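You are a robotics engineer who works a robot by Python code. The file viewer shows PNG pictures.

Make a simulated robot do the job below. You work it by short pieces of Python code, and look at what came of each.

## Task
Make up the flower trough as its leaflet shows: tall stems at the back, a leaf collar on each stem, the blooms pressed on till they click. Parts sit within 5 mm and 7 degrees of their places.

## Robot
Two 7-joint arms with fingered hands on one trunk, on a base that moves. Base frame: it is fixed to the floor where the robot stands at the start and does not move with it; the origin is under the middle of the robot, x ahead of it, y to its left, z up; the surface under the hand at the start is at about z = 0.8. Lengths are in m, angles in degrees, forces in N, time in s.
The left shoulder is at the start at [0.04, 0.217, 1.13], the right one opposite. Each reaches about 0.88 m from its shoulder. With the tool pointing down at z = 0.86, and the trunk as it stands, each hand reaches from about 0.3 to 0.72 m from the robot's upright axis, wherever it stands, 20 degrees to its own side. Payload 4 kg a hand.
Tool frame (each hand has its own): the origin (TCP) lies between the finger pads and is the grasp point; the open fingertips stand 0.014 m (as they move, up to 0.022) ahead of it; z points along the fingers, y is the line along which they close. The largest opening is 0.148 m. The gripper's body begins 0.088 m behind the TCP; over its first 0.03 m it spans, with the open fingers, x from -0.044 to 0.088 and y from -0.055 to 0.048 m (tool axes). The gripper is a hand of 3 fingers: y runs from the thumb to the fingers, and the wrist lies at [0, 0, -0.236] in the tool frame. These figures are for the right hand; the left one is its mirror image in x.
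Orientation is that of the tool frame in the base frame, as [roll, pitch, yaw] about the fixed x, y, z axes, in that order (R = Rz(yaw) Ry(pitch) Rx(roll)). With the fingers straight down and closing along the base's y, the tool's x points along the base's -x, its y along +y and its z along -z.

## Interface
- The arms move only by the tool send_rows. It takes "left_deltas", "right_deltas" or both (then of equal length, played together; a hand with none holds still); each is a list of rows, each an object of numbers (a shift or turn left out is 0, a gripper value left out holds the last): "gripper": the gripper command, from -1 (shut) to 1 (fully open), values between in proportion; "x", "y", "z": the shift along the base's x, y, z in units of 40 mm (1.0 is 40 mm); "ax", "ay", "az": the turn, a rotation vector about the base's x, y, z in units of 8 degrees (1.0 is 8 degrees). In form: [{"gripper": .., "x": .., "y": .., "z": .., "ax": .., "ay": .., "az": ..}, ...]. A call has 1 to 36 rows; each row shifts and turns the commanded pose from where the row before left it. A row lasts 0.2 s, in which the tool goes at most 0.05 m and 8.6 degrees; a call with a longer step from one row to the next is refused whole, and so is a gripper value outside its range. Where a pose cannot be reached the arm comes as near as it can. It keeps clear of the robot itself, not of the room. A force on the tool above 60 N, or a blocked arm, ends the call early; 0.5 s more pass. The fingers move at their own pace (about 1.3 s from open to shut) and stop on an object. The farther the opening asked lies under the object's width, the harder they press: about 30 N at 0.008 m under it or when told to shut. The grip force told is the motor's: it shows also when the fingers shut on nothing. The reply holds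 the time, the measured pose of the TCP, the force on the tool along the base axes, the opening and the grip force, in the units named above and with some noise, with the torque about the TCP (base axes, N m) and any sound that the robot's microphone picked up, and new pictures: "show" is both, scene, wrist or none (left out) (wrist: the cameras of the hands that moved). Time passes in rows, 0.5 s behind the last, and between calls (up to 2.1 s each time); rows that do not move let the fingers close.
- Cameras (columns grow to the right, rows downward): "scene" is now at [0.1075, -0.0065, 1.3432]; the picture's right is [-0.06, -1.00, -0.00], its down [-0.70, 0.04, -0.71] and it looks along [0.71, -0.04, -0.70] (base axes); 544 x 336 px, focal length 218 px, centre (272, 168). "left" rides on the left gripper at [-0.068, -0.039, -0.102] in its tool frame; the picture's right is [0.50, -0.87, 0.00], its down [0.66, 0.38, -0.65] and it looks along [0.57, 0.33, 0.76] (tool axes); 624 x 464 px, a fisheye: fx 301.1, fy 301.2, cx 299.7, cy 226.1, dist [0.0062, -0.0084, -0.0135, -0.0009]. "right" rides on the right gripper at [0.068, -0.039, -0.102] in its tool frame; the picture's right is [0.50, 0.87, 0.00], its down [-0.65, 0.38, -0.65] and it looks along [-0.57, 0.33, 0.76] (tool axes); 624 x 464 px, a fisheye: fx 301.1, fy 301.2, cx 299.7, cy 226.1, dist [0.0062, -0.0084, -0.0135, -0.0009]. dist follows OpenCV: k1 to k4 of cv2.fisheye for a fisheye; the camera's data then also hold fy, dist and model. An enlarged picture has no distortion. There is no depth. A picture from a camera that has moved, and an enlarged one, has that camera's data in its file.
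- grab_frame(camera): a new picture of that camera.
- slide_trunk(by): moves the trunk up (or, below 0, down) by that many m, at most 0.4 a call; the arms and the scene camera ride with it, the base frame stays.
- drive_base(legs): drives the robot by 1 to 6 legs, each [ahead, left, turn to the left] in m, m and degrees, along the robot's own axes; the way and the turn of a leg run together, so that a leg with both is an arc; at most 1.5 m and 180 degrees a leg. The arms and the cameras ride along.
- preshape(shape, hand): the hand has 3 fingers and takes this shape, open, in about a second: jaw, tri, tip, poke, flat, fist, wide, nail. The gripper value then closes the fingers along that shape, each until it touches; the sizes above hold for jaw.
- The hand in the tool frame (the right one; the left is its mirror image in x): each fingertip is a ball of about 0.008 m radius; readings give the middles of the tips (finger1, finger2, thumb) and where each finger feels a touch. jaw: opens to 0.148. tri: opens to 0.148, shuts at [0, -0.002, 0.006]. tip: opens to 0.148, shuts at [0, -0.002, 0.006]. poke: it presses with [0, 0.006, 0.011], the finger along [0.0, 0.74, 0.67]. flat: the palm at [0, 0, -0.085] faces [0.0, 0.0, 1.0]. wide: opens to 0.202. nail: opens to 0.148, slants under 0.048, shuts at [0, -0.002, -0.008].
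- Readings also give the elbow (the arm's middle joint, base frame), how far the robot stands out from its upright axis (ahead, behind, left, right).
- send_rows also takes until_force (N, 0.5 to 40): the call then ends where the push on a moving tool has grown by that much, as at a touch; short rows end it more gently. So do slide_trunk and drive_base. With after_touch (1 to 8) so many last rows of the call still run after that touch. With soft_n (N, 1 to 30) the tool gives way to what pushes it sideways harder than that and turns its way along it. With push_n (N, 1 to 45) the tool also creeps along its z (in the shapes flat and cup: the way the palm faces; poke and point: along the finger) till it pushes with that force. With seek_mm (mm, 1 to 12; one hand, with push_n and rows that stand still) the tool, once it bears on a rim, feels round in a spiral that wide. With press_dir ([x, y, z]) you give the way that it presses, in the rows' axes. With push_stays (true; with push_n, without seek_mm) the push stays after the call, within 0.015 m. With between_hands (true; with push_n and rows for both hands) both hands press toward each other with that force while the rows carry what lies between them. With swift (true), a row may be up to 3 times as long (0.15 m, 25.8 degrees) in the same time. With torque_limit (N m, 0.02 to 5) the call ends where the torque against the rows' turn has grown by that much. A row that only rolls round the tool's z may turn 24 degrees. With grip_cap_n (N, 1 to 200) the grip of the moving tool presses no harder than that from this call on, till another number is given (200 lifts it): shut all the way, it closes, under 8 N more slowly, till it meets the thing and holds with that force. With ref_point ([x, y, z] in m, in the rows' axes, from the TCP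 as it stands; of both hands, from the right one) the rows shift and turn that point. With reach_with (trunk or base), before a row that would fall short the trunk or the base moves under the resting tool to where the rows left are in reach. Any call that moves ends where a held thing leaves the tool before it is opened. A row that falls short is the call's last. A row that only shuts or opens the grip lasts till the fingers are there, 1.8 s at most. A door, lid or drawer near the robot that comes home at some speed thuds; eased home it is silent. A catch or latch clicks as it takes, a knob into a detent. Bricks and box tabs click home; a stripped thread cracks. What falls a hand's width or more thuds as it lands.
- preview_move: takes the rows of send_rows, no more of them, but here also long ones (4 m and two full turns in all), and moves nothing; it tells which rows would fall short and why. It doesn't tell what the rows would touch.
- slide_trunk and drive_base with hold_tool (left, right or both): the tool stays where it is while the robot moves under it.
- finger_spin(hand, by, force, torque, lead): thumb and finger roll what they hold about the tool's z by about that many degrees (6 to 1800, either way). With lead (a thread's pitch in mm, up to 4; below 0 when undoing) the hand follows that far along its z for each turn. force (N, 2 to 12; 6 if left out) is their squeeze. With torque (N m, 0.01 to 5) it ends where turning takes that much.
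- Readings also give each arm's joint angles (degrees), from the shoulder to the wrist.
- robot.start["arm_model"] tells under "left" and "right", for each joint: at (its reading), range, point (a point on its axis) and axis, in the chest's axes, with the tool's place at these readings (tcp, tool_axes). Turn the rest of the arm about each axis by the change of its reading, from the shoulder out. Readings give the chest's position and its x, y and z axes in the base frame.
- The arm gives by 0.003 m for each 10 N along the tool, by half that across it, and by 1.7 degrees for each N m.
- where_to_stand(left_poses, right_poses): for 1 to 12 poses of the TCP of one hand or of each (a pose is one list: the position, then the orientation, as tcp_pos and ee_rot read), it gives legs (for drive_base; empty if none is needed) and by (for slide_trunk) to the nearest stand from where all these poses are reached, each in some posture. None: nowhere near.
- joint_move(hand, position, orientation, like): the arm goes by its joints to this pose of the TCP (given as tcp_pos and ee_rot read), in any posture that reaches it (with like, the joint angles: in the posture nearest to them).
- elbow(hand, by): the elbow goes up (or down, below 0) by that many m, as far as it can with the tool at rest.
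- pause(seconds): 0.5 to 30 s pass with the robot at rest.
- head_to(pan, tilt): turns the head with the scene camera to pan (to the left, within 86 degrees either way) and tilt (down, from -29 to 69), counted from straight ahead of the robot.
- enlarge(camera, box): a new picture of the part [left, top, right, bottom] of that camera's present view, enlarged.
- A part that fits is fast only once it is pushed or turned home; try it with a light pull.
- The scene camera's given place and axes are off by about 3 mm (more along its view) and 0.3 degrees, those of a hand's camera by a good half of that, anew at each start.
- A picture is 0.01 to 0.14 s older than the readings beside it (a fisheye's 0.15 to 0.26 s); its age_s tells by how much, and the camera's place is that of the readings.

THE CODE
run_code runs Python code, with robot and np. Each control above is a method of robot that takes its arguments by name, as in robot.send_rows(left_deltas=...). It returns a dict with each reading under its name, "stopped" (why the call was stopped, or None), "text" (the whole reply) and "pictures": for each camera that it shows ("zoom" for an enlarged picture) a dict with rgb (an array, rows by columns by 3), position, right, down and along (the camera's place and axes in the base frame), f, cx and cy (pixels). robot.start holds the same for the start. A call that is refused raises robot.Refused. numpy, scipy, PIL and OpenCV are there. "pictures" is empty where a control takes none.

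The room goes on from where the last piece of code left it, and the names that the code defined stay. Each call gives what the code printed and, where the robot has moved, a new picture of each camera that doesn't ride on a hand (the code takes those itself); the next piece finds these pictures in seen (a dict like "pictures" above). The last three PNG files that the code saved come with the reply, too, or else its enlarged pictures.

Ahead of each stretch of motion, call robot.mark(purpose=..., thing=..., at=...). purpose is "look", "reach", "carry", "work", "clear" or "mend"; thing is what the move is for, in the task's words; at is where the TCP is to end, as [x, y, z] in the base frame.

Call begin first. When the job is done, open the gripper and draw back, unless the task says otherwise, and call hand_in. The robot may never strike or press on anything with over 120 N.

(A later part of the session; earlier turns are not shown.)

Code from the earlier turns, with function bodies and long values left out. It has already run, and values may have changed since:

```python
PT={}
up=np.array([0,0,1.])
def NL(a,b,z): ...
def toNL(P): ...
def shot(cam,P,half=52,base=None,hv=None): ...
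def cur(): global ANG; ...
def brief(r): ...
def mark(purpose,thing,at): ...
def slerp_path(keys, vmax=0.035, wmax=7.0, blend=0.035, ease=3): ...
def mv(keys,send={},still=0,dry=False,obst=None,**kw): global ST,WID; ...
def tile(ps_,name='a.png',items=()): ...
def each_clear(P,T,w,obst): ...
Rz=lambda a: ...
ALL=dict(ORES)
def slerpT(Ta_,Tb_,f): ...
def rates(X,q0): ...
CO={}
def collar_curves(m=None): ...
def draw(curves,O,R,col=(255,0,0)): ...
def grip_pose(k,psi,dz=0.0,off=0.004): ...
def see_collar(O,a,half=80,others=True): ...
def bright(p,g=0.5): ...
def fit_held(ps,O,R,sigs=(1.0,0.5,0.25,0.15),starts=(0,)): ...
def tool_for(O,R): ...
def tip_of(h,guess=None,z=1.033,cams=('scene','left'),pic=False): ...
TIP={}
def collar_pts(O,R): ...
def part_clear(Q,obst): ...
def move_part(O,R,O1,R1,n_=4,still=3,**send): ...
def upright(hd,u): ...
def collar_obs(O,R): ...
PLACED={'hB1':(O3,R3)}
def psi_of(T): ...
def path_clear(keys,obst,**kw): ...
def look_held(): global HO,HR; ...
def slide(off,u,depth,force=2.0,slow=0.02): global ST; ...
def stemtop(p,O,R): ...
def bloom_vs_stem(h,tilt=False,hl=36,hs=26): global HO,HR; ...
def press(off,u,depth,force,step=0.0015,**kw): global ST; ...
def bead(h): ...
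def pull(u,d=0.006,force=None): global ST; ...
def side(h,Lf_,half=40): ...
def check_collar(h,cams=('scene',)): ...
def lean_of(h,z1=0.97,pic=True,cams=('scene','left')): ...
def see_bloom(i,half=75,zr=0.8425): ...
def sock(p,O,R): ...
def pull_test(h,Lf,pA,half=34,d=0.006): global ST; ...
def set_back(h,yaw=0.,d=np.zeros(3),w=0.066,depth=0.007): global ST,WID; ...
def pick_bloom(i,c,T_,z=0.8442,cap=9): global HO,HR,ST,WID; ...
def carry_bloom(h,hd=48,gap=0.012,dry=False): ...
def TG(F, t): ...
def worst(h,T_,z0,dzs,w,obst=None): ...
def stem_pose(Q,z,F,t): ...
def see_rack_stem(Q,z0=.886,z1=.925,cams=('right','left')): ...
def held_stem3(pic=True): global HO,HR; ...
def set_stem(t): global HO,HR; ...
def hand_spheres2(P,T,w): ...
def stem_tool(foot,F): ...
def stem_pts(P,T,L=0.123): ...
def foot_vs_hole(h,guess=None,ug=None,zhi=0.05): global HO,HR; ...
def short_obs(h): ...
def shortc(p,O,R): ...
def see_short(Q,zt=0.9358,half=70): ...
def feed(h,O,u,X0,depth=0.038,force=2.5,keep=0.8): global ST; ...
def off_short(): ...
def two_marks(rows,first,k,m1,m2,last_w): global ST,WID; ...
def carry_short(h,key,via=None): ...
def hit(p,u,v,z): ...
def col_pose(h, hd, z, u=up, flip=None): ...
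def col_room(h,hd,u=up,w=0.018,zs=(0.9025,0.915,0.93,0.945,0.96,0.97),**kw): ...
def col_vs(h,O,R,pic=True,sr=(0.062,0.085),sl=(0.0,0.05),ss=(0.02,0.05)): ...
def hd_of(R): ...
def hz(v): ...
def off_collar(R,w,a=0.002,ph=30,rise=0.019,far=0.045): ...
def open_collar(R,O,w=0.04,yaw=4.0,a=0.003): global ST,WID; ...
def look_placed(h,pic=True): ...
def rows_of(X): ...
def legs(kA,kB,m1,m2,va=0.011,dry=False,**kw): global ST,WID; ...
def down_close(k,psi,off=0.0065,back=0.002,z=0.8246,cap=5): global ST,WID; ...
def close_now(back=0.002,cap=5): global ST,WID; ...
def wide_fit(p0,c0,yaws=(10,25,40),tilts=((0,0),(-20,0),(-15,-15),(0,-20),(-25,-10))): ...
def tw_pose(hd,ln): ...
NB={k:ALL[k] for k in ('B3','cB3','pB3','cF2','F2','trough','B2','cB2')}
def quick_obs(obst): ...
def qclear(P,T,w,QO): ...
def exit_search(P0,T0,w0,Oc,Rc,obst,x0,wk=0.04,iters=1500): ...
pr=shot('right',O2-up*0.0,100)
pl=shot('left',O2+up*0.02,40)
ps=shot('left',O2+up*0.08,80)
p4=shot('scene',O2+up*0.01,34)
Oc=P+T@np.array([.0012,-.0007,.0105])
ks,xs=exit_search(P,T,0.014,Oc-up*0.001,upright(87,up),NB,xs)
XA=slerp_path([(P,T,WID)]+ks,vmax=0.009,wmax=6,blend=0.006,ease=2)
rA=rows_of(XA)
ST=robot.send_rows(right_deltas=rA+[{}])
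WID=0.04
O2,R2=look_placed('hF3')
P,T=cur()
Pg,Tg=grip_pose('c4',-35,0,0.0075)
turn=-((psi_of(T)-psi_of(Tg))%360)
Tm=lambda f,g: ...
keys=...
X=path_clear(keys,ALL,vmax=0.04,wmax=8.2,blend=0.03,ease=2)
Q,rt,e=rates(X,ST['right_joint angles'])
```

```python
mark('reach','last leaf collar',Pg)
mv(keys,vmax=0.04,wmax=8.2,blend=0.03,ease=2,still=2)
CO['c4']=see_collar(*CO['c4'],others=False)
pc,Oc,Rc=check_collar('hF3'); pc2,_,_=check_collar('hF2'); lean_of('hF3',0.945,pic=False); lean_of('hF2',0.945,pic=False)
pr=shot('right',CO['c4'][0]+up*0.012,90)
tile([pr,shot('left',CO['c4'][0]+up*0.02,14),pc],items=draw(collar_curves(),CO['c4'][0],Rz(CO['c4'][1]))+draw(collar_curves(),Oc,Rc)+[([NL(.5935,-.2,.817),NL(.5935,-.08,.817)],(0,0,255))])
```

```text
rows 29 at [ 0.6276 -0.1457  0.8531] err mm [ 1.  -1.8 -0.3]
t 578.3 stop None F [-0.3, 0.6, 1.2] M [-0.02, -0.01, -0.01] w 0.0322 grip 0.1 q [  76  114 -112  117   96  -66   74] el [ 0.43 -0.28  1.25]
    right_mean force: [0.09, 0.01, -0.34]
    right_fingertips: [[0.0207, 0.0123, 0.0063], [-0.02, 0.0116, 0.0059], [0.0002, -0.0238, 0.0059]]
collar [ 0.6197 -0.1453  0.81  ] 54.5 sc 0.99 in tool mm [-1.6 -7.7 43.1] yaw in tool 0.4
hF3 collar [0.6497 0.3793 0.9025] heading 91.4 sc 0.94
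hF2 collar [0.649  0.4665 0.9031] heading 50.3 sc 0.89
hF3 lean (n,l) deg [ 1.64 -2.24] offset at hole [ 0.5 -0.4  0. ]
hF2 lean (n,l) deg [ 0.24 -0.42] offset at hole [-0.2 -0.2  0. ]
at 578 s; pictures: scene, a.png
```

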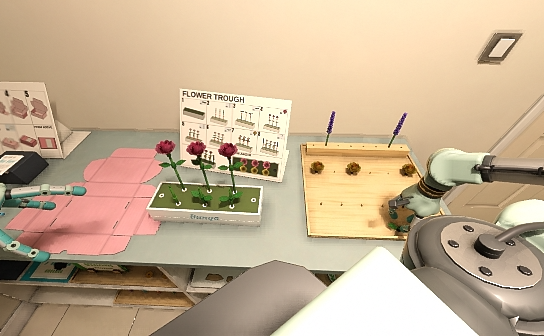

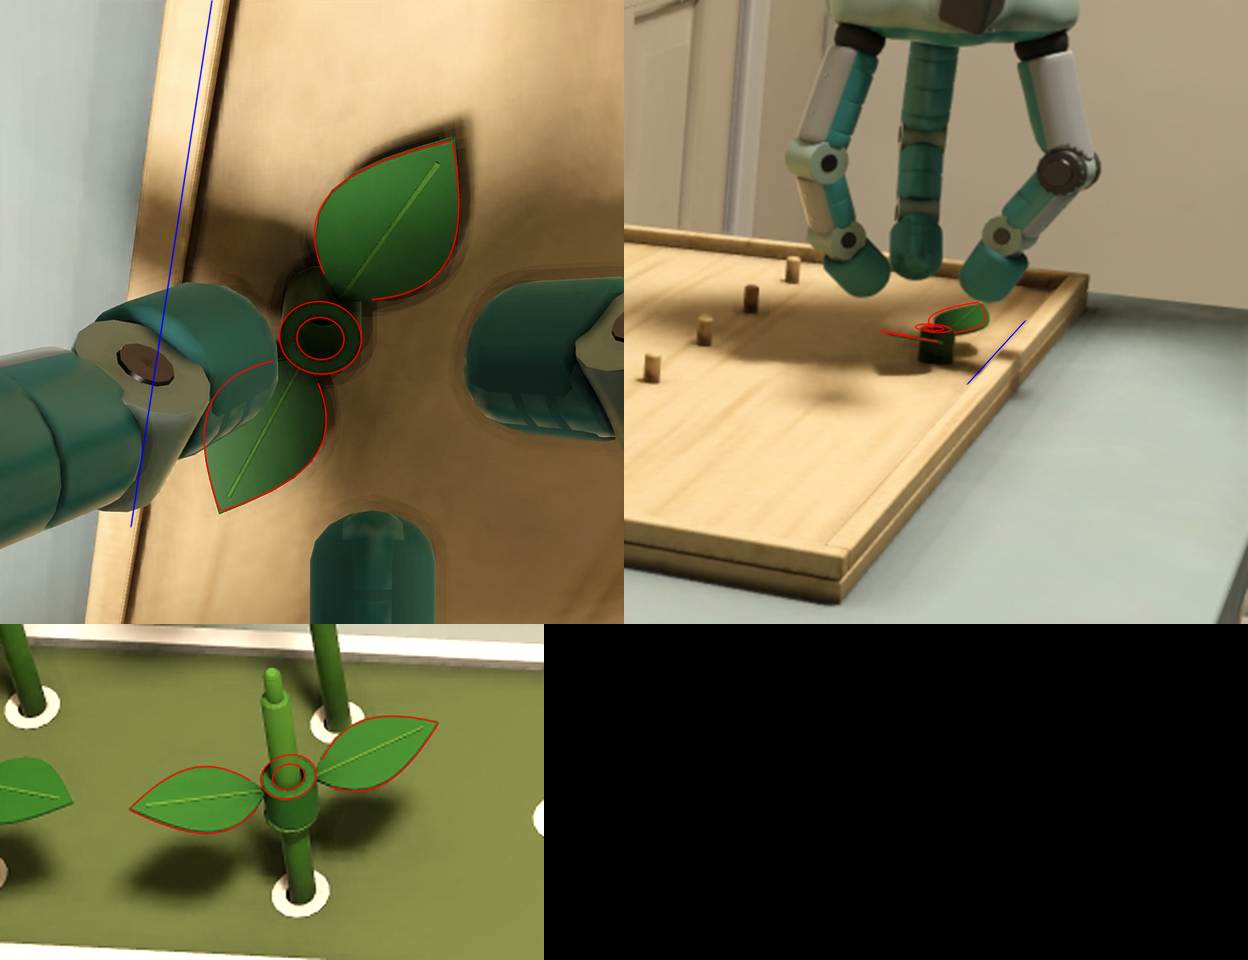

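```python
PLACED['hF3']=(Oc,Rc); ALL['cF3']=collar_obs(Oc,Rc)
Pg,Tg=grip_pose('c4',-35,0,0.008); Pg[2]=0.8254
mv([(Pg+up*0.018,Tg,0.032),(Pg+up*0.012,Tg,0.032)],vmax=0.012,blend=0.006,ease=2,still=2)
CO['c4']=see_collar(*CO['c4'],others=False)
P,T=down_close('c4',-35,off=0.008,z=0.8256)
p0=shot('right',CO['c4'][0]+up*0.012,80); tile([bright(p0),shot('left',CO['c4'][0]+up*0.012,10)],items=draw(collar_curves(),CO['c4'][0],Rz(CO['c4'][1])))
```

```text
rows 5 at [ 0.6268 -0.1473  0.8371] err mm [-0.6 -0.  -0.3]
t 579.3 stop None F [-0.6, 0.3, 0.3] M [0.01, 0.04, -0.01] w 0.0322 grip 0.0 q [  76  113 -114  116   95  -63   73] el [ 0.44 -0.27  1.24]
    right_mean force: [-0.02, 0.19, 0.34]
    right_fingertips: [[0.0207, 0.0123, 0.0063], [-0.02, 0.0116, 0.0059], [0.0002, -0.0238, 0.0059]]
collar [ 0.6196 -0.1455  0.81  ] 54.8 sc 1.11 in tool mm [-0.1 -7.3 27.1] yaw in tool -0.1
step [  0.6  -0.2 -11.5]
None [0.0, 0.4, -0.5] [ 0.6281 -0.147   0.8264] collar in tool [-0.8 -8.6 16.4]
at 581 s; pictures: scene, a.png
```

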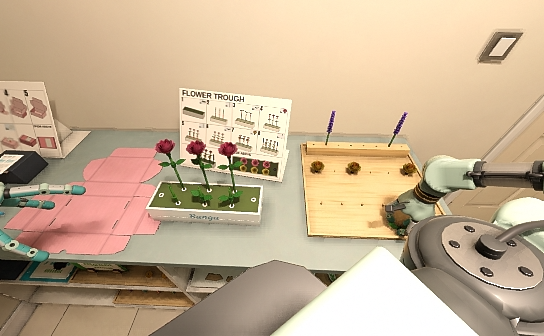

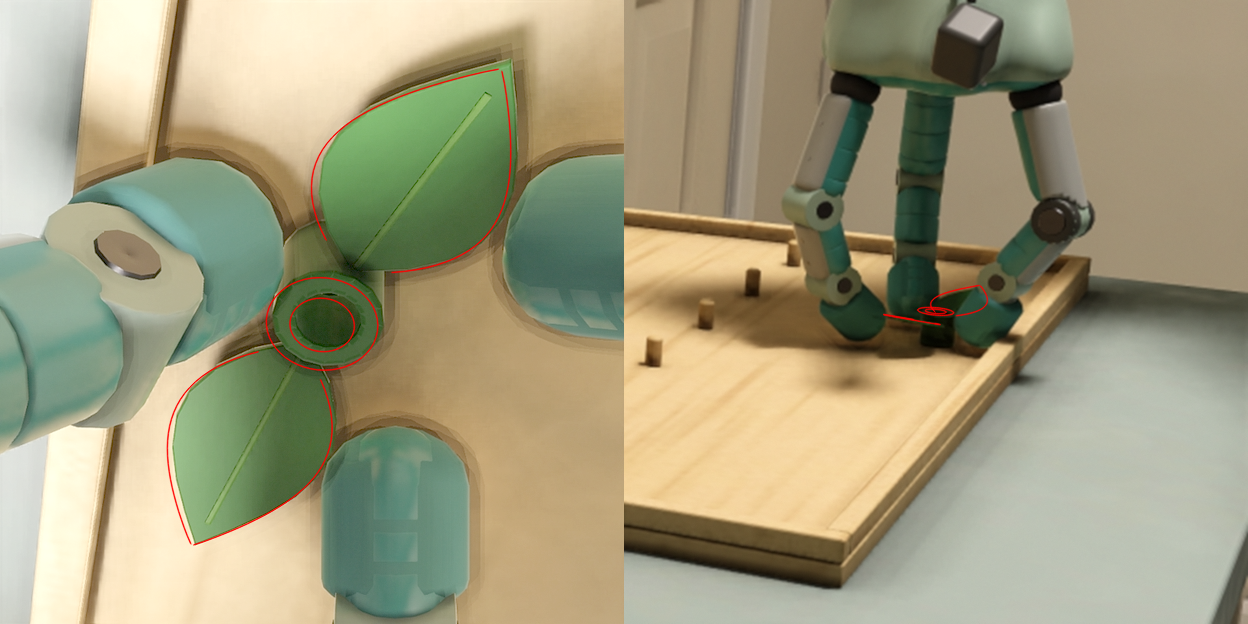

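```python
ST=robot.send_rows(right_deltas=[dict(z=-0.001/.04),dict(gripper=-1.0)]+[dict()]*6,grip_cap_n=5); WID=0.; brief(ST)
P,T=cur(); print(toNL(P)); p0=shot('right',CO['c4'][0]+up*0.012,80)
O2,R2=wide_fit(p0,np.array([0,-0.004,0.004]),yaws=(-15,0,15),tilts=((0,0),(0,-20),(-15,-15),(10,-15)))
tile([bright(p0),shot('left',CO['c4'][0]+up*0.012,8)],items=draw(collar_curves(),O2,R2))
```

```text
t 583.0 stop None F [0.0, 0.2, 0.6] M [0.01, -0.01, 0.01] w 0.0107 grip 4.7 q [  76  112 -117  115   93  -60   73] el [ 0.45 -0.27  1.24]
    right_mean force: [0.1, 0.05, -0.09]
    right_fingertips: [[0.006, 0.003, 0.0054], [-0.0076, 0.0051, 0.0066], [0.0002, -0.0178, 0.0067]]
    right_touch: [-, [-0.0043, -0.0002, 0.0065], [-0.0011, -0.0135, 0.0055]]
[ 0.6275 -0.1455  0.825 ]
[np.float64(1.04), np.float64(1.04), np.float64(1.04), np.float64(1.04), np.float64(1.04), np.float64(1.04)]
sc 0.824 [ 0.6225 -0.1466  0.812 ] heading 64.4 in tool mm [-2.3 -4.6 13. ] axis in tool [-0.256 -0.177 -0.95 ] leaf axis [ 0.96  -0.164 -0.228]
at 583 s; pictures: scene, a.png
```

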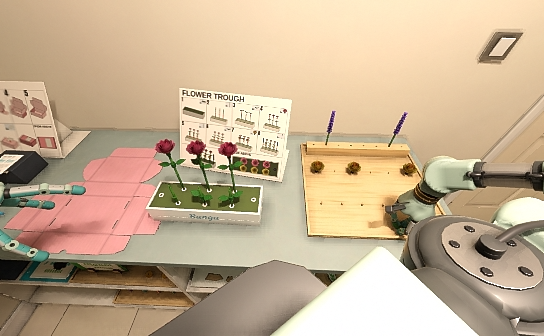

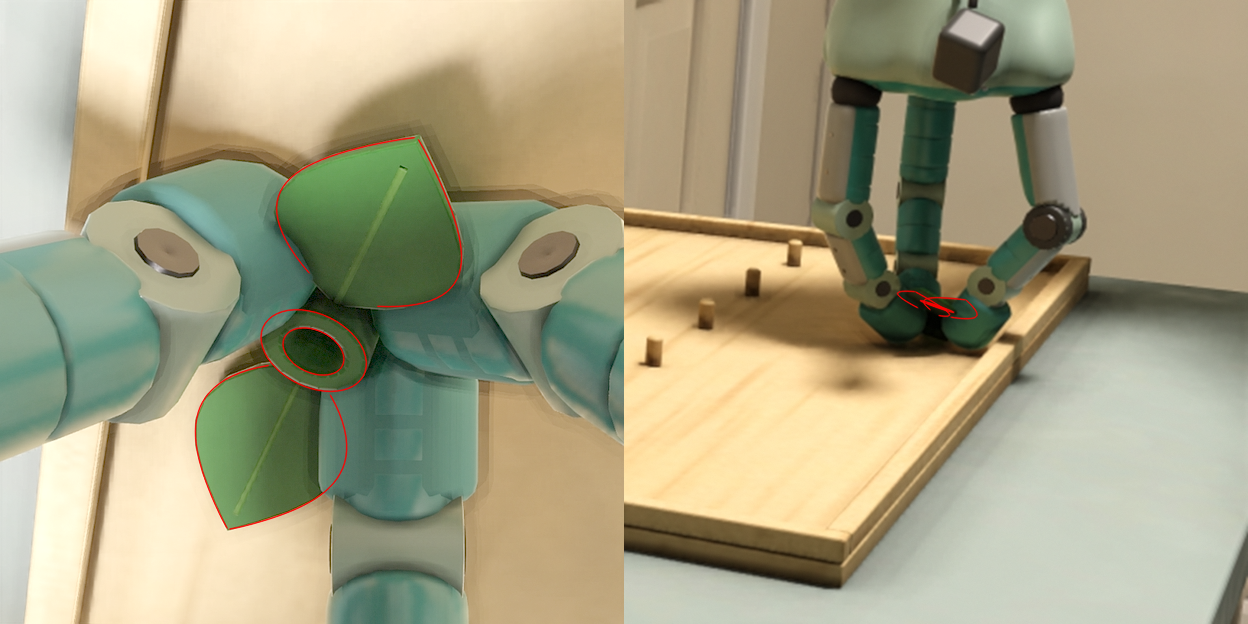

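```python
HO=T.T@(O2-P); HR=T.T@R2; del ALL['c4']; h='hF1'; Tp,u=TIP[h]
mark('carry','leaf collar onto the left short stem',P+up*0.04)
mv([(P+up*0.04,T)],vmax=0.012,ease=2,still=2)
O2,R2=look_held(); P,T=cur()
p0=shot('right',O2+R2[:,2]*0.004,80)
tile([bright(p0),shot('left',O2,10)],items=draw(collar_curves(),O2,R2))
for fl,hds in ((0,(168,148,128,108,88)),(1,(88,68,48,28,8))):
    for hd in hds: col_room(h,hd,u,w=0.014,flip=fl)
```

```text
rows 7 at [ 0.627  -0.1462  0.8648] err mm [-0.5 -0.7 -0.2]
t 584.5 stop None F [0.6, -0.4, 0.1] M [0.02, 0.03, -0.01] w 0.0106 grip 4.8 q [  76  115 -110  118   99  -69   74] el [ 0.43 -0.28  1.25]
    right_mean force: [0.09, 0.09, 0.24]
    right_fingertips: [[0.006, 0.003, 0.0054], [-0.0076, 0.0051, 0.0066], [0.0004, -0.0185, 0.0056]]
    right_touch: [-, [-0.0041, 0.0016, 0.0062], [-0.0011, -0.0126, 0.0049]]
sc 0.862 [ 0.6218 -0.1474  0.8512] heading 64.0 in tool mm [-2.5 -4.7 13.6] axis in tool [-0.262 -0.182 -0.948] leaf axis [ 0.959 -0.158 -0.235]
hF1 168 psi 69 wrist lean (n,l) [-15.  10.] [(21, 'cB1'), (16, 'cB1'), (9, 'cB1'), (9, 'cB1'), (13, 'cB1'), (11, 'cB1')]
hF1 148 psi 49 wrist lean (n,l) [-11.  14.] [(8, 'cB1'), (3, 'cB1'), (-3, 'cB1'), (-3, 'cB1'), (4, 'cB1'), (6, 'cB1')]
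hF1 128 psi 29 wrist lean (n,l) [-5. 17.] [(-4, 'cB1'), (-8, 'cB1'), (-7, 'cB1'), (-7, 'cB1'), (0, 'cB1'), (-3, 'pB1')]
hF1 108 psi 9 wrist lean (n,l) [ 1. 18.] [(-10, 'cB1'), (-8, 'cB1'), (-7, 'pB1'), (-11, 'pB1'), (-10, 'pB1'), (-10, 'pB1')]
hF1 88 psi -11 wrist lean (n,l) [ 7. 16.] [(-5, 'cB1'), (-12, 'pB1'), (-16, 'pB1'), (-14, 'pB1'), (-12, 'pB1'), (-6, 'pB1')]
hF1 88 psi 169 wrist lean (n,l) [ -8. -17.] [(-4, 'cB2'), (2, 'B2'), (-4, 'pB2'), (-15, 'pB2'), (-14, 'pB2'), (-7, 'pB2')]
hF1 68 psi 149 wrist lean (n,l) [-13. -14.] [(19, 'B1'), (15, 'cB1'), (10, 'cB1'), (14, 'cB1'), (13, 'pB1'), (9, 'pB1')]
hF1 48 psi 129 wrist lean (n,l) [-17.  -9.] [(20, 'cF2'), (24, 'cF2'), (20, 'cB1'), (23, 'cB1'), (23, 'pB1'), (19, 'pB1')]
hF1 28 psi 109 wrist lean (n,l) [-18.  -3.] [(18, 'cF2'), (22, 'cF2'), (26, 'pB1'), (27, 'pB1'), (30, 'cB1'), (29, 'pB1')]
hF1 8 psi 89 wrist lean (n,l) [-18.   4.] [(22, 'cF2'), (26, 'cF2'), (24, 'cB1'), (24, 'cB1'), (21, 'cB1'), (19, 'cB1')]
at 585 s; pictures: scene, a.png
```

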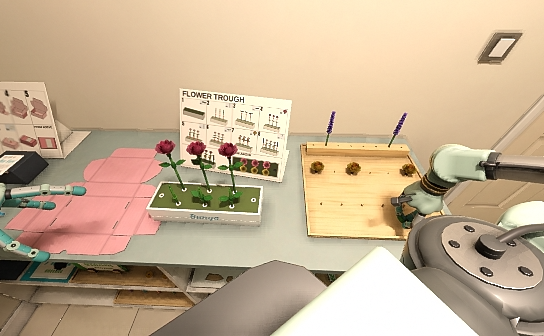

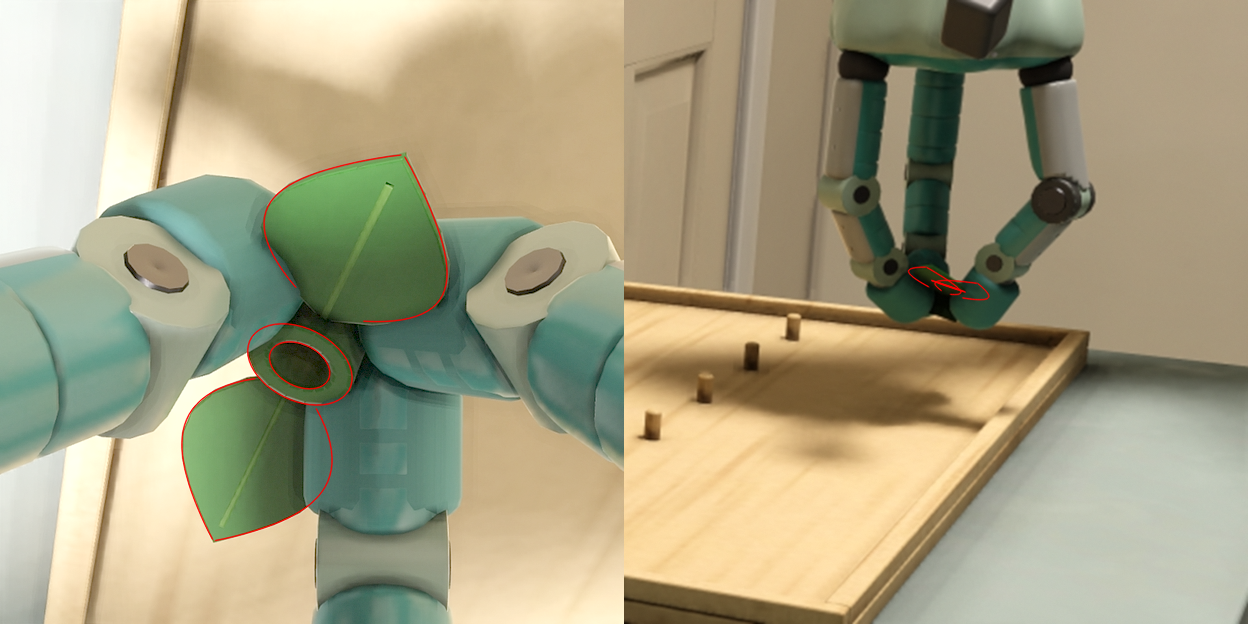

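```python
TIP[h]=tip_of(h,z=PT[h][2]+0.0895,pic=False); Tp,u=TIP[h]
P,T=cur(); P1,T1=col_pose(h,45,Tp[2]+0.009,u,flip=1)
turn=(psi_of(T1)-psi_of(T))%360; print(turn)
Tm=lambda f,g:Rz(turn*f)@slerpT(T,Rz(-turn)@T1,g)
keys=[(NL(.66,-.08,.92),Tm(.15,0)),(NL(.71,.10,.97),Tm(.48,0.05)),(NL(.65,.29,1.0),Tm(.78,.45)),(NL(.62,.43,1.0),Tm(.94,.9)),(P1+NL(-.012,-.03,.014),T1),(P1+up*0.005,T1),(P1,T1)]
WID=0.014; X=path_clear(keys,ALL,vmax=0.04,wmax=8.2,blend=0.03,ease=3); Q,rt,e=rates(X,ST['right_joint angles']); print(Q[::3].round(),rt.round(),e)
print([part_clear(collar_pts(x[0]+x[1]@HO,x[1]@HR),ALL) for x in X][-12:]); WID=0.
print('left hand tcp',toNL(np.array(ST['left_tcp_pos'])),'end',toNL(P1))
```

```text
[('scene', 'r3.45', 'sc1.44', 'w1.00', [0.0, -0.0]), ('left', 'r3.40', 'sc1.26', 'w1.00', [0.0, -0.0])]
hF1 tip [0.6501 0.5517 0.9583] lean [-0.4  -0.48] shifts [array([ 0.2, -0. ,  0.2]), array([ 0.1, -0.5,  1. ])]
161.02099882354852
25 rows {'B1': (31.3, 25), 'B2': (37.2, 23), 'B3': (31.5, 18), 'floor': (39.7, 0), 'cB1': (27.2, 25), 'cB2': (36.2, 22), 'cB3': (33.8, 19), 'pB1': (21.8, 25), 'pB2': (18.7, 23), 'pB3': (9.9, 18), 'F1': (8.2, 25), 'F2': (25.5, 22), 'F3': (27.2, 19), 'frim': (36.4, 0)}
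[[  76.  114. -109.  117.   99.  -69.   74.]
 [  75.  111. -100.  120.  105.  -79.   68.]
 [  76.  101.  -91.  123.  112.  -92.   61.]
 [  79.   88.  -86.  122.  118. -102.   53.]
 [  82.   74.  -84.  122.  122. -111.   47.]
 [  85.   59.  -85.  124.  123. -118.   45.]
 [  87.   42.  -85.  122.  122. -122.   38.]
 [  84.   25.  -82.  112.  114. -126.   25.]
 [  77.   12.  -75.   91.  102. -125.    4.]] [2. 6. 5. 8. 4. 5. 8.] 9.768228795192326e-05
[(139, 'cB3'), (107, 'cB3'), (75, 'cB3'), (44, 'cB3'), (21, 'cB3'), (17, 'cB3'), (28, 'cB2'), (34, 'cB2'), (30, 'F2'), (35, 'F1'), (16, 'F1'), (6, 'F1')]
left hand tcp [0.506  0.7368 1.0129] end [0.6406 0.5497 0.9787]
at 585 s; pictures: 2692_zoom.png, 2694_zoom.png
```

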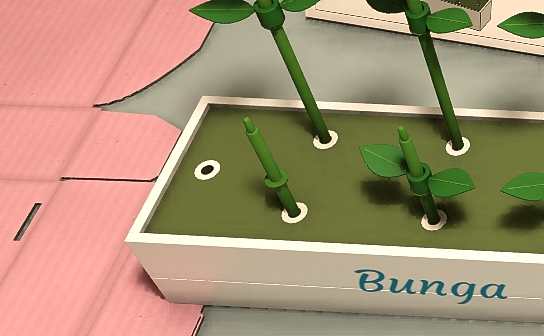

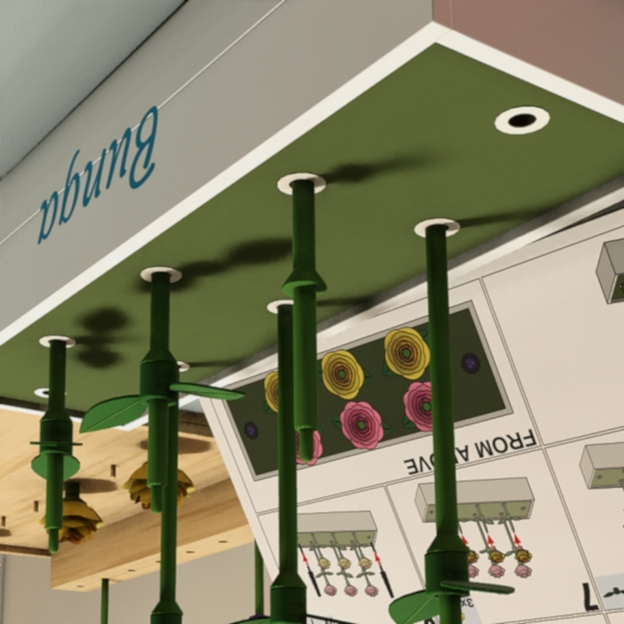

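```python
keys=[(NL(.66,-.08,.92),Tm(.15,0)),(NL(.70,.10,.97),Tm(.48,0.05)),(NL(.63,.28,1.0),Tm(.76,.45)),(NL(.605,.42,1.0),Tm(.94,.9)),(P1+NL(-.014,-.03,.014),T1),(P1+up*0.005,T1),(P1,T1)]
WID=0.014; X=path_clear(keys,ALL,vmax=0.04,wmax=8.2,blend=0.03,ease=3); Q,rt,e=rates(X,ST['right_joint angles']); print(Q[:,3].max(),Q[:,5].min(),e); WID=0.
mark('carry','leaf collar onto the left short stem',P1)
mv(keys,vmax=0.04,wmax=8.2,blend=0.03,ease=3,still=3)
O2,R2=look_held(); off=col_vs(h,O2,R2,sr=(0.03,0.05),ss=(0.06,0.085))
```

```text
25 rows {'B1': (31.3, 25), 'B2': (39.7, 23), 'floor': (39.7, 0), 'cB1': (27.2, 25), 'pB1': (21.8, 25), 'pB2': (21.1, 23), 'pB3': (29.9, 18), 'F1': (8.2, 25), 'F2': (27.4, 22), 'F3': (34.1, 19), 'frim': (36.4, 0)}
128.2745993624016 -128.4164678397148 9.768228795192326e-05
rows 28 at [0.6416 0.549  0.9809] err mm [ 1.  -0.7  2.2]
t 591.0 stop None F [-0.4, -0.6, -0.5] M [-0.01, -0.01, 0.01] w 0.01 grip 4.7 q [  77   12  -74   90  101 -125    4] el [0.64 0.25 1.15]
    right_mean force: [0.13, 0.25, -0.08]
    right_fingertips: [[0.0056, 0.0017, 0.0054], [-0.0065, 0.0037, 0.0057], [0.0004, -0.0185, 0.0056]]
    right_touch: [-, [-0.0038, 0.0006, 0.006], [-0.0015, -0.0137, 0.0055]]
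sc 0.890 [0.6514 0.5504 0.9694] heading -136.5 in tool mm [-2.8 -5.3 13.9] axis in tool [-0.288 -0.161 -0.944] leaf axis [ 0.953 -0.141 -0.267]
   right r 3.55 sc 1.90 normal [ 0.93 -0.38 -0.  ] miss mm -3.46
   left shift [-1.3 -1.   0.3] 0.28
   left r 3.50 sc 0.70 normal [-0.81 -0.59 -0.01] miss mm 2.68
   scene shift [-1.1  2.2  0.5] 0.68
   scene r 3.55 sc 1.24 normal [ 0.61 -0.79 -0.01] miss mm -3.96
   stem axis minus collar bottom (n,l) mm [-3.88  1.32  0.  ] resid [-0.64 -0.32  0.54] gap 11.1 collar tilt vs stem [0.1 1.6]
at 591 s; pictures: scene, a.png
```

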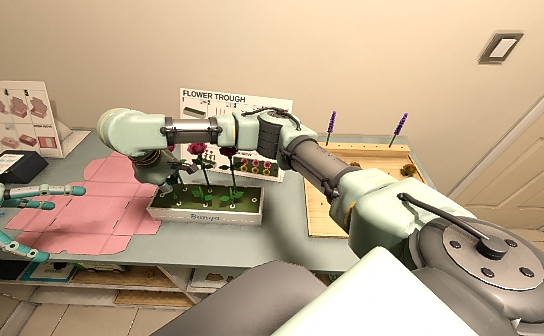

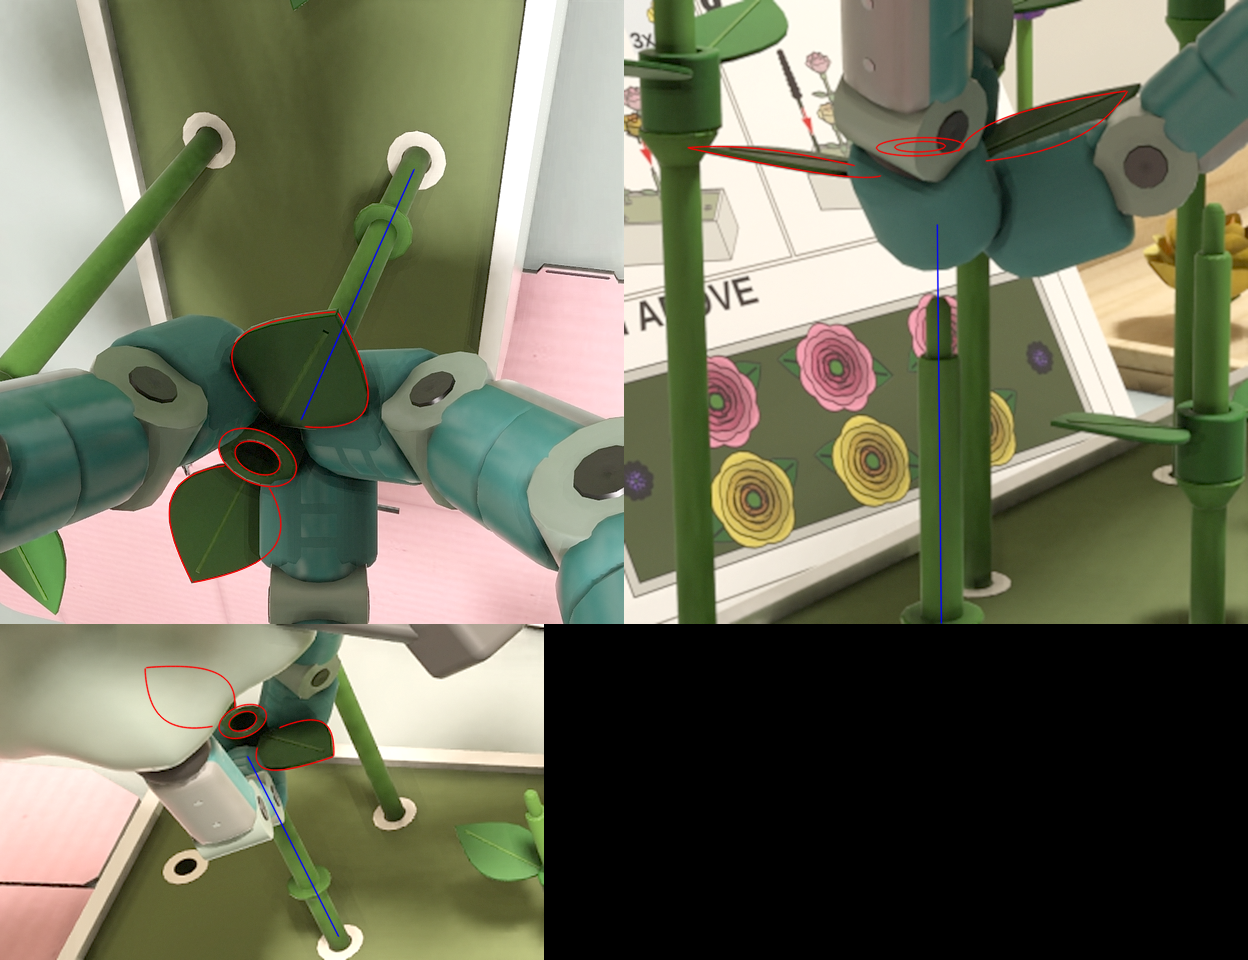

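```python
move_part(O2,R2,O2+NL(-0.0029,0.0024,0)-u*0.007,upright(hd_of(R2),u),n_=3,still=3)
O2,R2=look_held(); off=col_vs(h,O2,R2,sr=(0.04,0.085),ss=(0.06,0.085))
```

```text
at [0.6376 0.551  0.9723] err mm [-1.1  0.2 -1.5] deg [-0.21  0.16  0.05]
t 592.3 stop None F [-1.0, 0.8, -1.0] M [-0.01, -0.02, 0.0] w 0.01 grip 5.7 q [  75   12  -74   92   99 -123    4] el [0.64 0.24 1.14]
    right_mean force: [0.29, 0.08, -0.03]
    right_fingertips: [[0.0056, 0.0017, 0.0054], [-0.0065, 0.0037, 0.0057], [0.0004, -0.0185, 0.0056]]
    right_touch: [-, [-0.0037, 0.0001, 0.0061], [-0.0006, -0.0132, 0.0046]]
sc 0.874 [0.6474 0.5528 0.9607] heading -136.5 in tool mm [-2.9 -5.3 14.1] axis in tool [-0.288 -0.161 -0.944] leaf axis [ 0.953 -0.14  -0.267]
   right r 3.55 sc 1.38 normal [ 0.91 -0.41 -0.  ] miss mm 1.00
   left shift [-2.3 -1.9  0.9] 0.18
   left r 3.55 sc 0.75 normal [-0.81 -0.59 -0.01] miss mm 2.09
   scene shift [-1.4  1.8  0. ] 0.61
   scene r 3.55 sc 1.42 normal [ 0.61 -0.79 -0.01] miss mm 0.35
   stem axis minus collar bottom (n,l) mm [-0.69 -1.92  0.  ] resid [-0.85 -0.4   0.74] gap 2.4 collar tilt vs stem [0.  0.2]
at 592 s; pictures: scene, a.png
```

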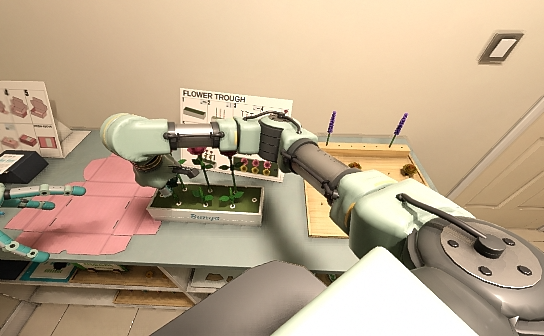

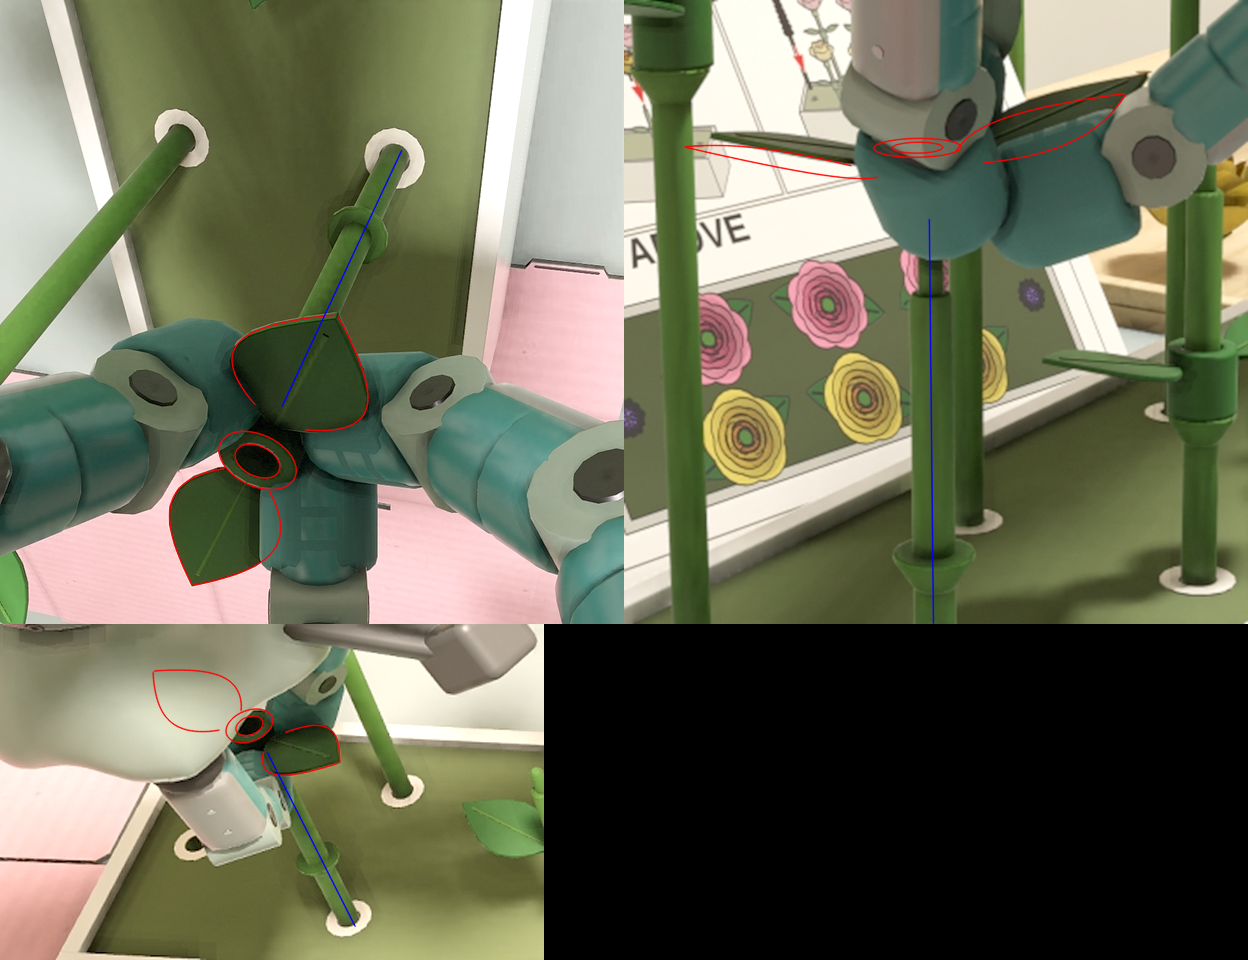

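```python
mark('work','slide the leaf collar down the left short stem',cur()[0]-u*0.055)
HO_k,HR_k=HO.copy(),HR.copy()
slide(NL(0.0011,0.0007,0),u,0.0555,force=2.0)
def refit():
    global HO,HR
    P,T=cur(); p0=shot('right',P+T@HO+up*0.004,80); O2,R2=fit_held([p0],P+T@HO,T@HR,sigs=(0.5,0.25,0.15),starts=(0,-0.001,0.001)); HO=T.T@(O2-P); HR=T.T@R2; return O2,R2
O2,R2=refit()
pr=shot('right',O2-up*0.0,100); pl=shot('left',O2+up*0.02,50); ps=shot('left',O2+up*0.08,100)
tile([bright(pr,0.6),bright(pl,0.7),bright(ps,0.7)],items=draw(collar_curves(),O2,R2))
```

```text
moved mm [  1.57   0.98 -55.82] z 0.9165
t 595.8 stop None F [0.4, 0.3, 0.4] M [0.02, 0.02, 0.04] w 0.0106 grip 5.4 q [  69   12  -75   89   89 -118   -2] el [0.63 0.24 1.1 ]
    right_fingertips: [[0.0056, 0.0017, 0.0054], [-0.0065, 0.0037, 0.0057], [0.0004, -0.0185, 0.0056]]
    right_touch: [-, [-0.0036, 0.0004, 0.0061], [-0.0015, -0.0134, 0.0046]]
sc 0.644 [0.649  0.553  0.9056] heading -135.4 in tool mm [-2.5 -5.8 13.4] axis in tool [-0.277 -0.157 -0.948] leaf axis [ 0.955 -0.156 -0.253]
at 596 s; pictures: scene, a.png
```

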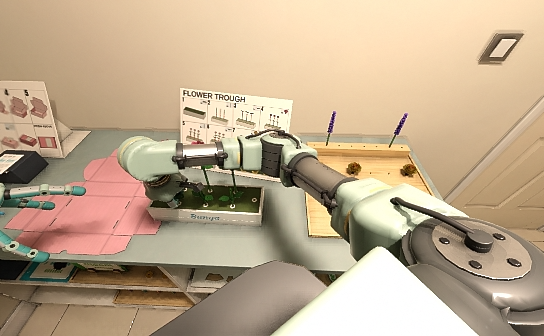

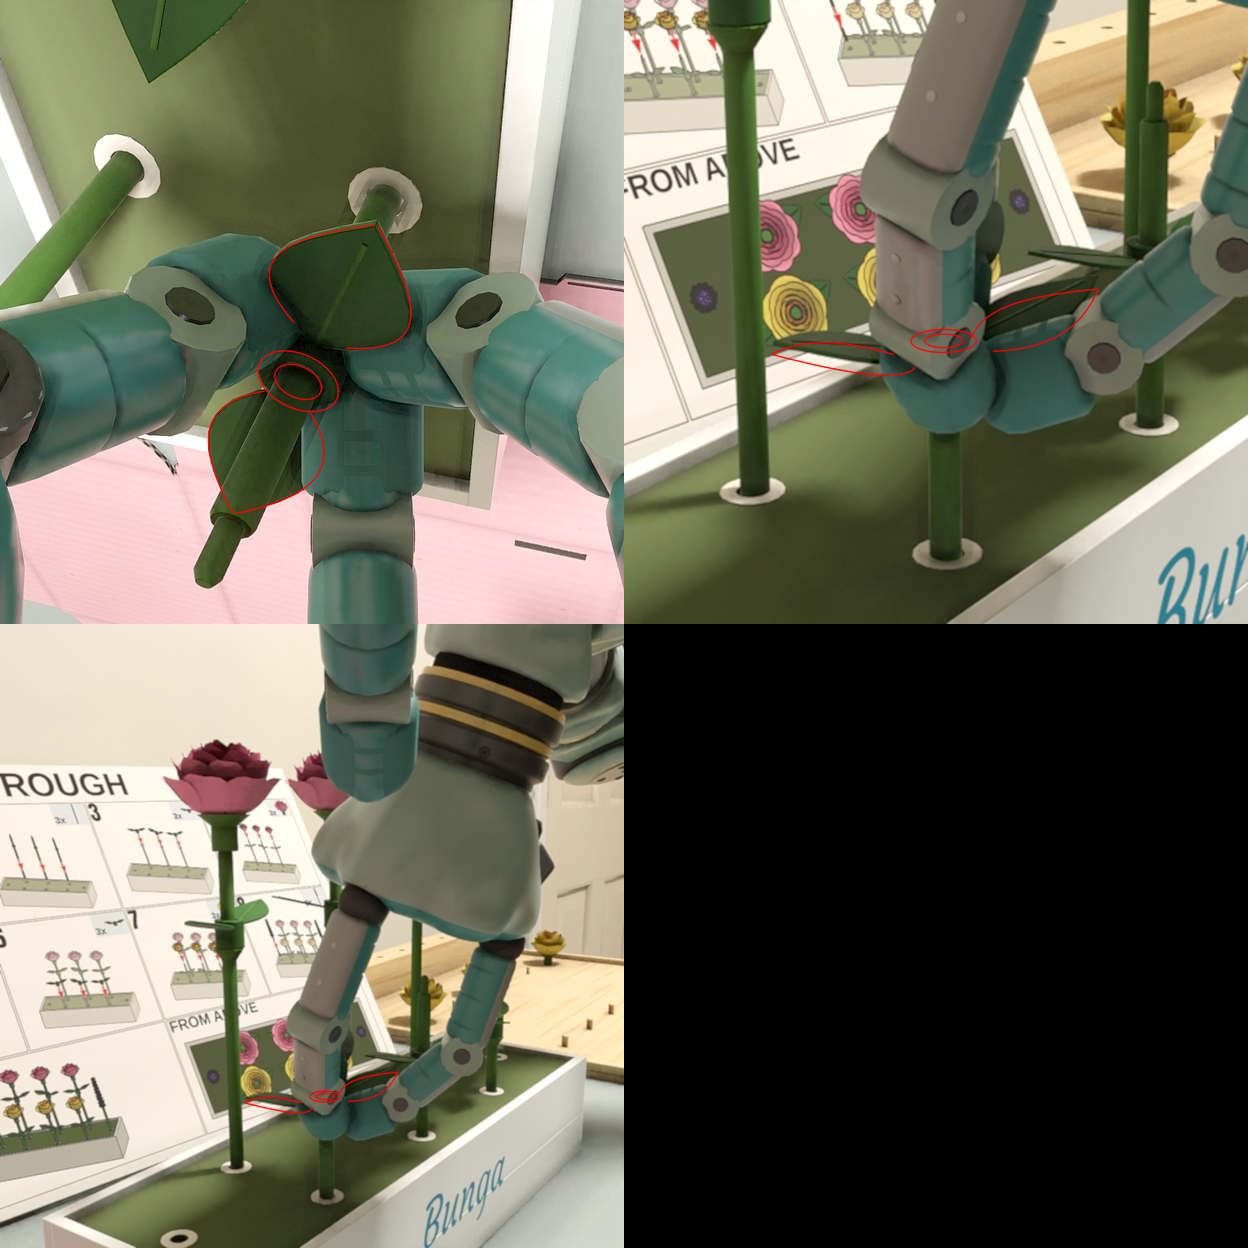

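```python
Of=np.r_[O2[:2],0.9030]
def tw_pose(hd,ln,ll=0): 
    ut=up+NL(-np.radians(ln),np.radians(ll),0); ut/=np.linalg.norm(ut); return tool_for(Of+up*0.001,upright(hd-180,ut))
NB={k:ALL[k] for k in ('B1','cB1','pB1','cF2','F2','trough','B2','cB2','pB2')}
for hd in (70,80,85,88):
    for ln,ll in ((0,0),(4,0),(4,4),(7,0),(7,4),(10,4)):
        c=each_clear(*tw_pose(hd,ln,ll),0.014,NB); print(hd,ln,ll,{k:v for k,v in c.items() if v<18})
```

```text
70 0 0 {'B1': 17.4, 'cB2': 15.3}
70 4 0 {}
70 4 4 {}
70 7 0 {}
70 7 4 {}
70 10 4 {}
80 0 0 {'B1': 11.6, 'cB1': 14.5, 'B2': 14.4, 'cB2': -0.2}
80 4 0 {'B1': 15.2, 'cB1': 16.6, 'cB2': 6.0}
80 4 4 {'B1': 13.7, 'cB1': 14.7, 'cB2': 12.5}
80 7 0 {'cB2': 10.9}
80 7 4 {'B1': 16.7, 'cB1': 16.5, 'cB2': 16.9}
80 10 4 {}
85 0 0 {'B1': 9.0, 'cB1': 11.9, 'cF2': 17.1, 'B2': 5.4, 'cB2': -4.0, 'pB2': 12.2}
85 4 0 {'B1': 12.8, 'cB1': 14.5, 'cF2': 17.8, 'B2': 11.5, 'cB2': 0.7, 'pB2': 15.6}
85 4 4 {'B1': 11.5, 'cB1': 13.1, 'B2': 9.2, 'cB2': 8.7, 'pB2': 10.1}
85 7 0 {'B1': 15.7, 'cB1': 16.1, 'B2': 16.5, 'cB2': 5.0}
85 7 4 {'B1': 14.6, 'cB1': 14.8, 'B2': 14.8, 'cB2': 12.4, 'pB2': 15.0}
85 10 4 {'B1': 17.8, 'cB1': 16.9, 'cB2': 16.5}
88 0 0 {'B1': 7.7, 'cB1': 10.4, 'cF2': 14.9, 'F2': 16.9, 'B2': -0.1, 'cB2': -3.8, 'pB2': 8.6}
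88 4 0 {'B1': 11.5, 'cB1': 13.5, 'cF2': 15.6, 'B2': 5.9, 'cB2': -0.8, 'pB2': 10.9}
88 4 4 {'B1': 10.5, 'cB1': 12.3, 'cF2': 17.4, 'B2': 3.5, 'cB2': 7.8, 'pB2': 5.0}
88 7 0 {'B1': 14.5, 'cB1': 15.0, 'cF2': 16.2, 'B2': 10.9, 'cB2': 2.7, 'pB2': 14.0}
88 7 4 {'B1': 13.6, 'cB1': 14.0, 'cF2': 17.9, 'B2': 9.2, 'cB2': 10.9, 'pB2': 9.6}
88 10 4 {'B1': 16.8, 'cB1': 16.1, 'B2': 15.0, 'cB2': 14.6, 'pB2': 14.8}
at 596 s; pictures: none, as the robot has not moved
```

```python
print([j['range'] for j in robot.start['arm_model']['right']['joints']] if 'joints' in robot.start['arm_model']['right'] else robot.start['arm_model']['right'])
Of=np.r_[O2[:2],0.9028]
keys=[tw_pose(60,2,1),tw_pose(75,5,3),tw_pose(87.5,7,4)]
X=slerp_path([(*cur(),0.014)]+[(a,b,0.014) for a,b in keys],wmax=6,blend=0.005,ease=2); Q,rt,e=rates(X,ST['right_joint angles']); print(Q[::3].round(),e)
mark('work','turn the leaf collar to the leaflet direction',keys[-1][0])
mv(keys,wmax=6,blend=0.005,ease=2,still=3)
O2,R2=refit()
pr=shot('right',O2-up*0.0,100); pl=shot('left',O2+up*0.02,50); ps=shot('left',O2+up*0.08,100); p4=shot('scene',O2+up*0.05,50)
tile([bright(pr,0.6),bright(pl,0.7),bright(ps,0.7),p4],items=draw(collar_curves(),O2,R2))
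```

```text
{'at': [122.3, 54.01, -87.68, 101.26, -125.63, 149.26, 81.78], 'range': [[-66.0, 170.0], [-23.0, 147.0], [-147.0, 147.0], [2.0, 144.0], [-164.0, 164.0], [-164.0, 164.0], [-172.0, 172.0]], 'point': [[0.0351, -0.145, 0.0012], [0.0351, -0.2152, 0.0012], [0.0894, -0.3038, 0.036], [0.2359, -0.4929, 0.1311], [0.3033, -0.448, 0.1785], [0.4072, -0.3093, 0.2536], [0.4076, -0.3094, 0.1986]], 'axis': [[0.0, -1.0, 0.0012], [0.5379, -0.001, -0.843], [0.4953, -0.8088, 0.3171], [-0.5651, -0.0228, 0.8247], [0.5503, 0.7344, 0.3974], [0.1277, 0.8562, -0.5006], [0.0077, -0.0016, -1.0]], 'slides': [False, False, False, False, False, False, False], 'tcp': [0.409, -0.3097, 0.0179], 'tool_axes': [[-1.0, 0.0001, -0.0077], [0.0002, 1.0, -0.0016], [0.0077, -0.0016, -1.0]]}
[[  69.   12.  -74.   88.   89. -117.   -3.]
 [  68.   13.  -73.   90.   87. -115.  -18.]
 [  67.   15.  -72.   91.   87. -113.  -36.]
 [  67.   15.  -72.   91.   88. -111.  -52.]] 0.00017005077232944865
rows 12 at [0.6418 0.5469 0.9154] err mm [0.6 0.4 0.9]
t 598.4 stop None F [0.1, 0.1, 2.6] M [0.02, -0.06, 0.0] w 0.0107 grip 5.4 q [  67   16  -72   92   87 -111  -51] el [0.64 0.22 1.09]
    right_mean force: [0.06, 0.04, 1.72]
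    right_fingertips: [[0.0056, 0.0017, 0.0054], [-0.0065, 0.0037, 0.0057], [0.0004, -0.0185, 0.0056]]
    right_touch: [-, [-0.0046, -0.0001, 0.006], [-0.0011, -0.0142, 0.0054]]
sc 0.604 [0.6498 0.5544 0.9051] heading -93.6 in tool mm [-3.4 -6.3 13.3] axis in tool [-0.207 -0.165 -0.964] leaf axis [ 0.974 -0.125 -0.188]
at 598 s; pictures: scene, a.png
```

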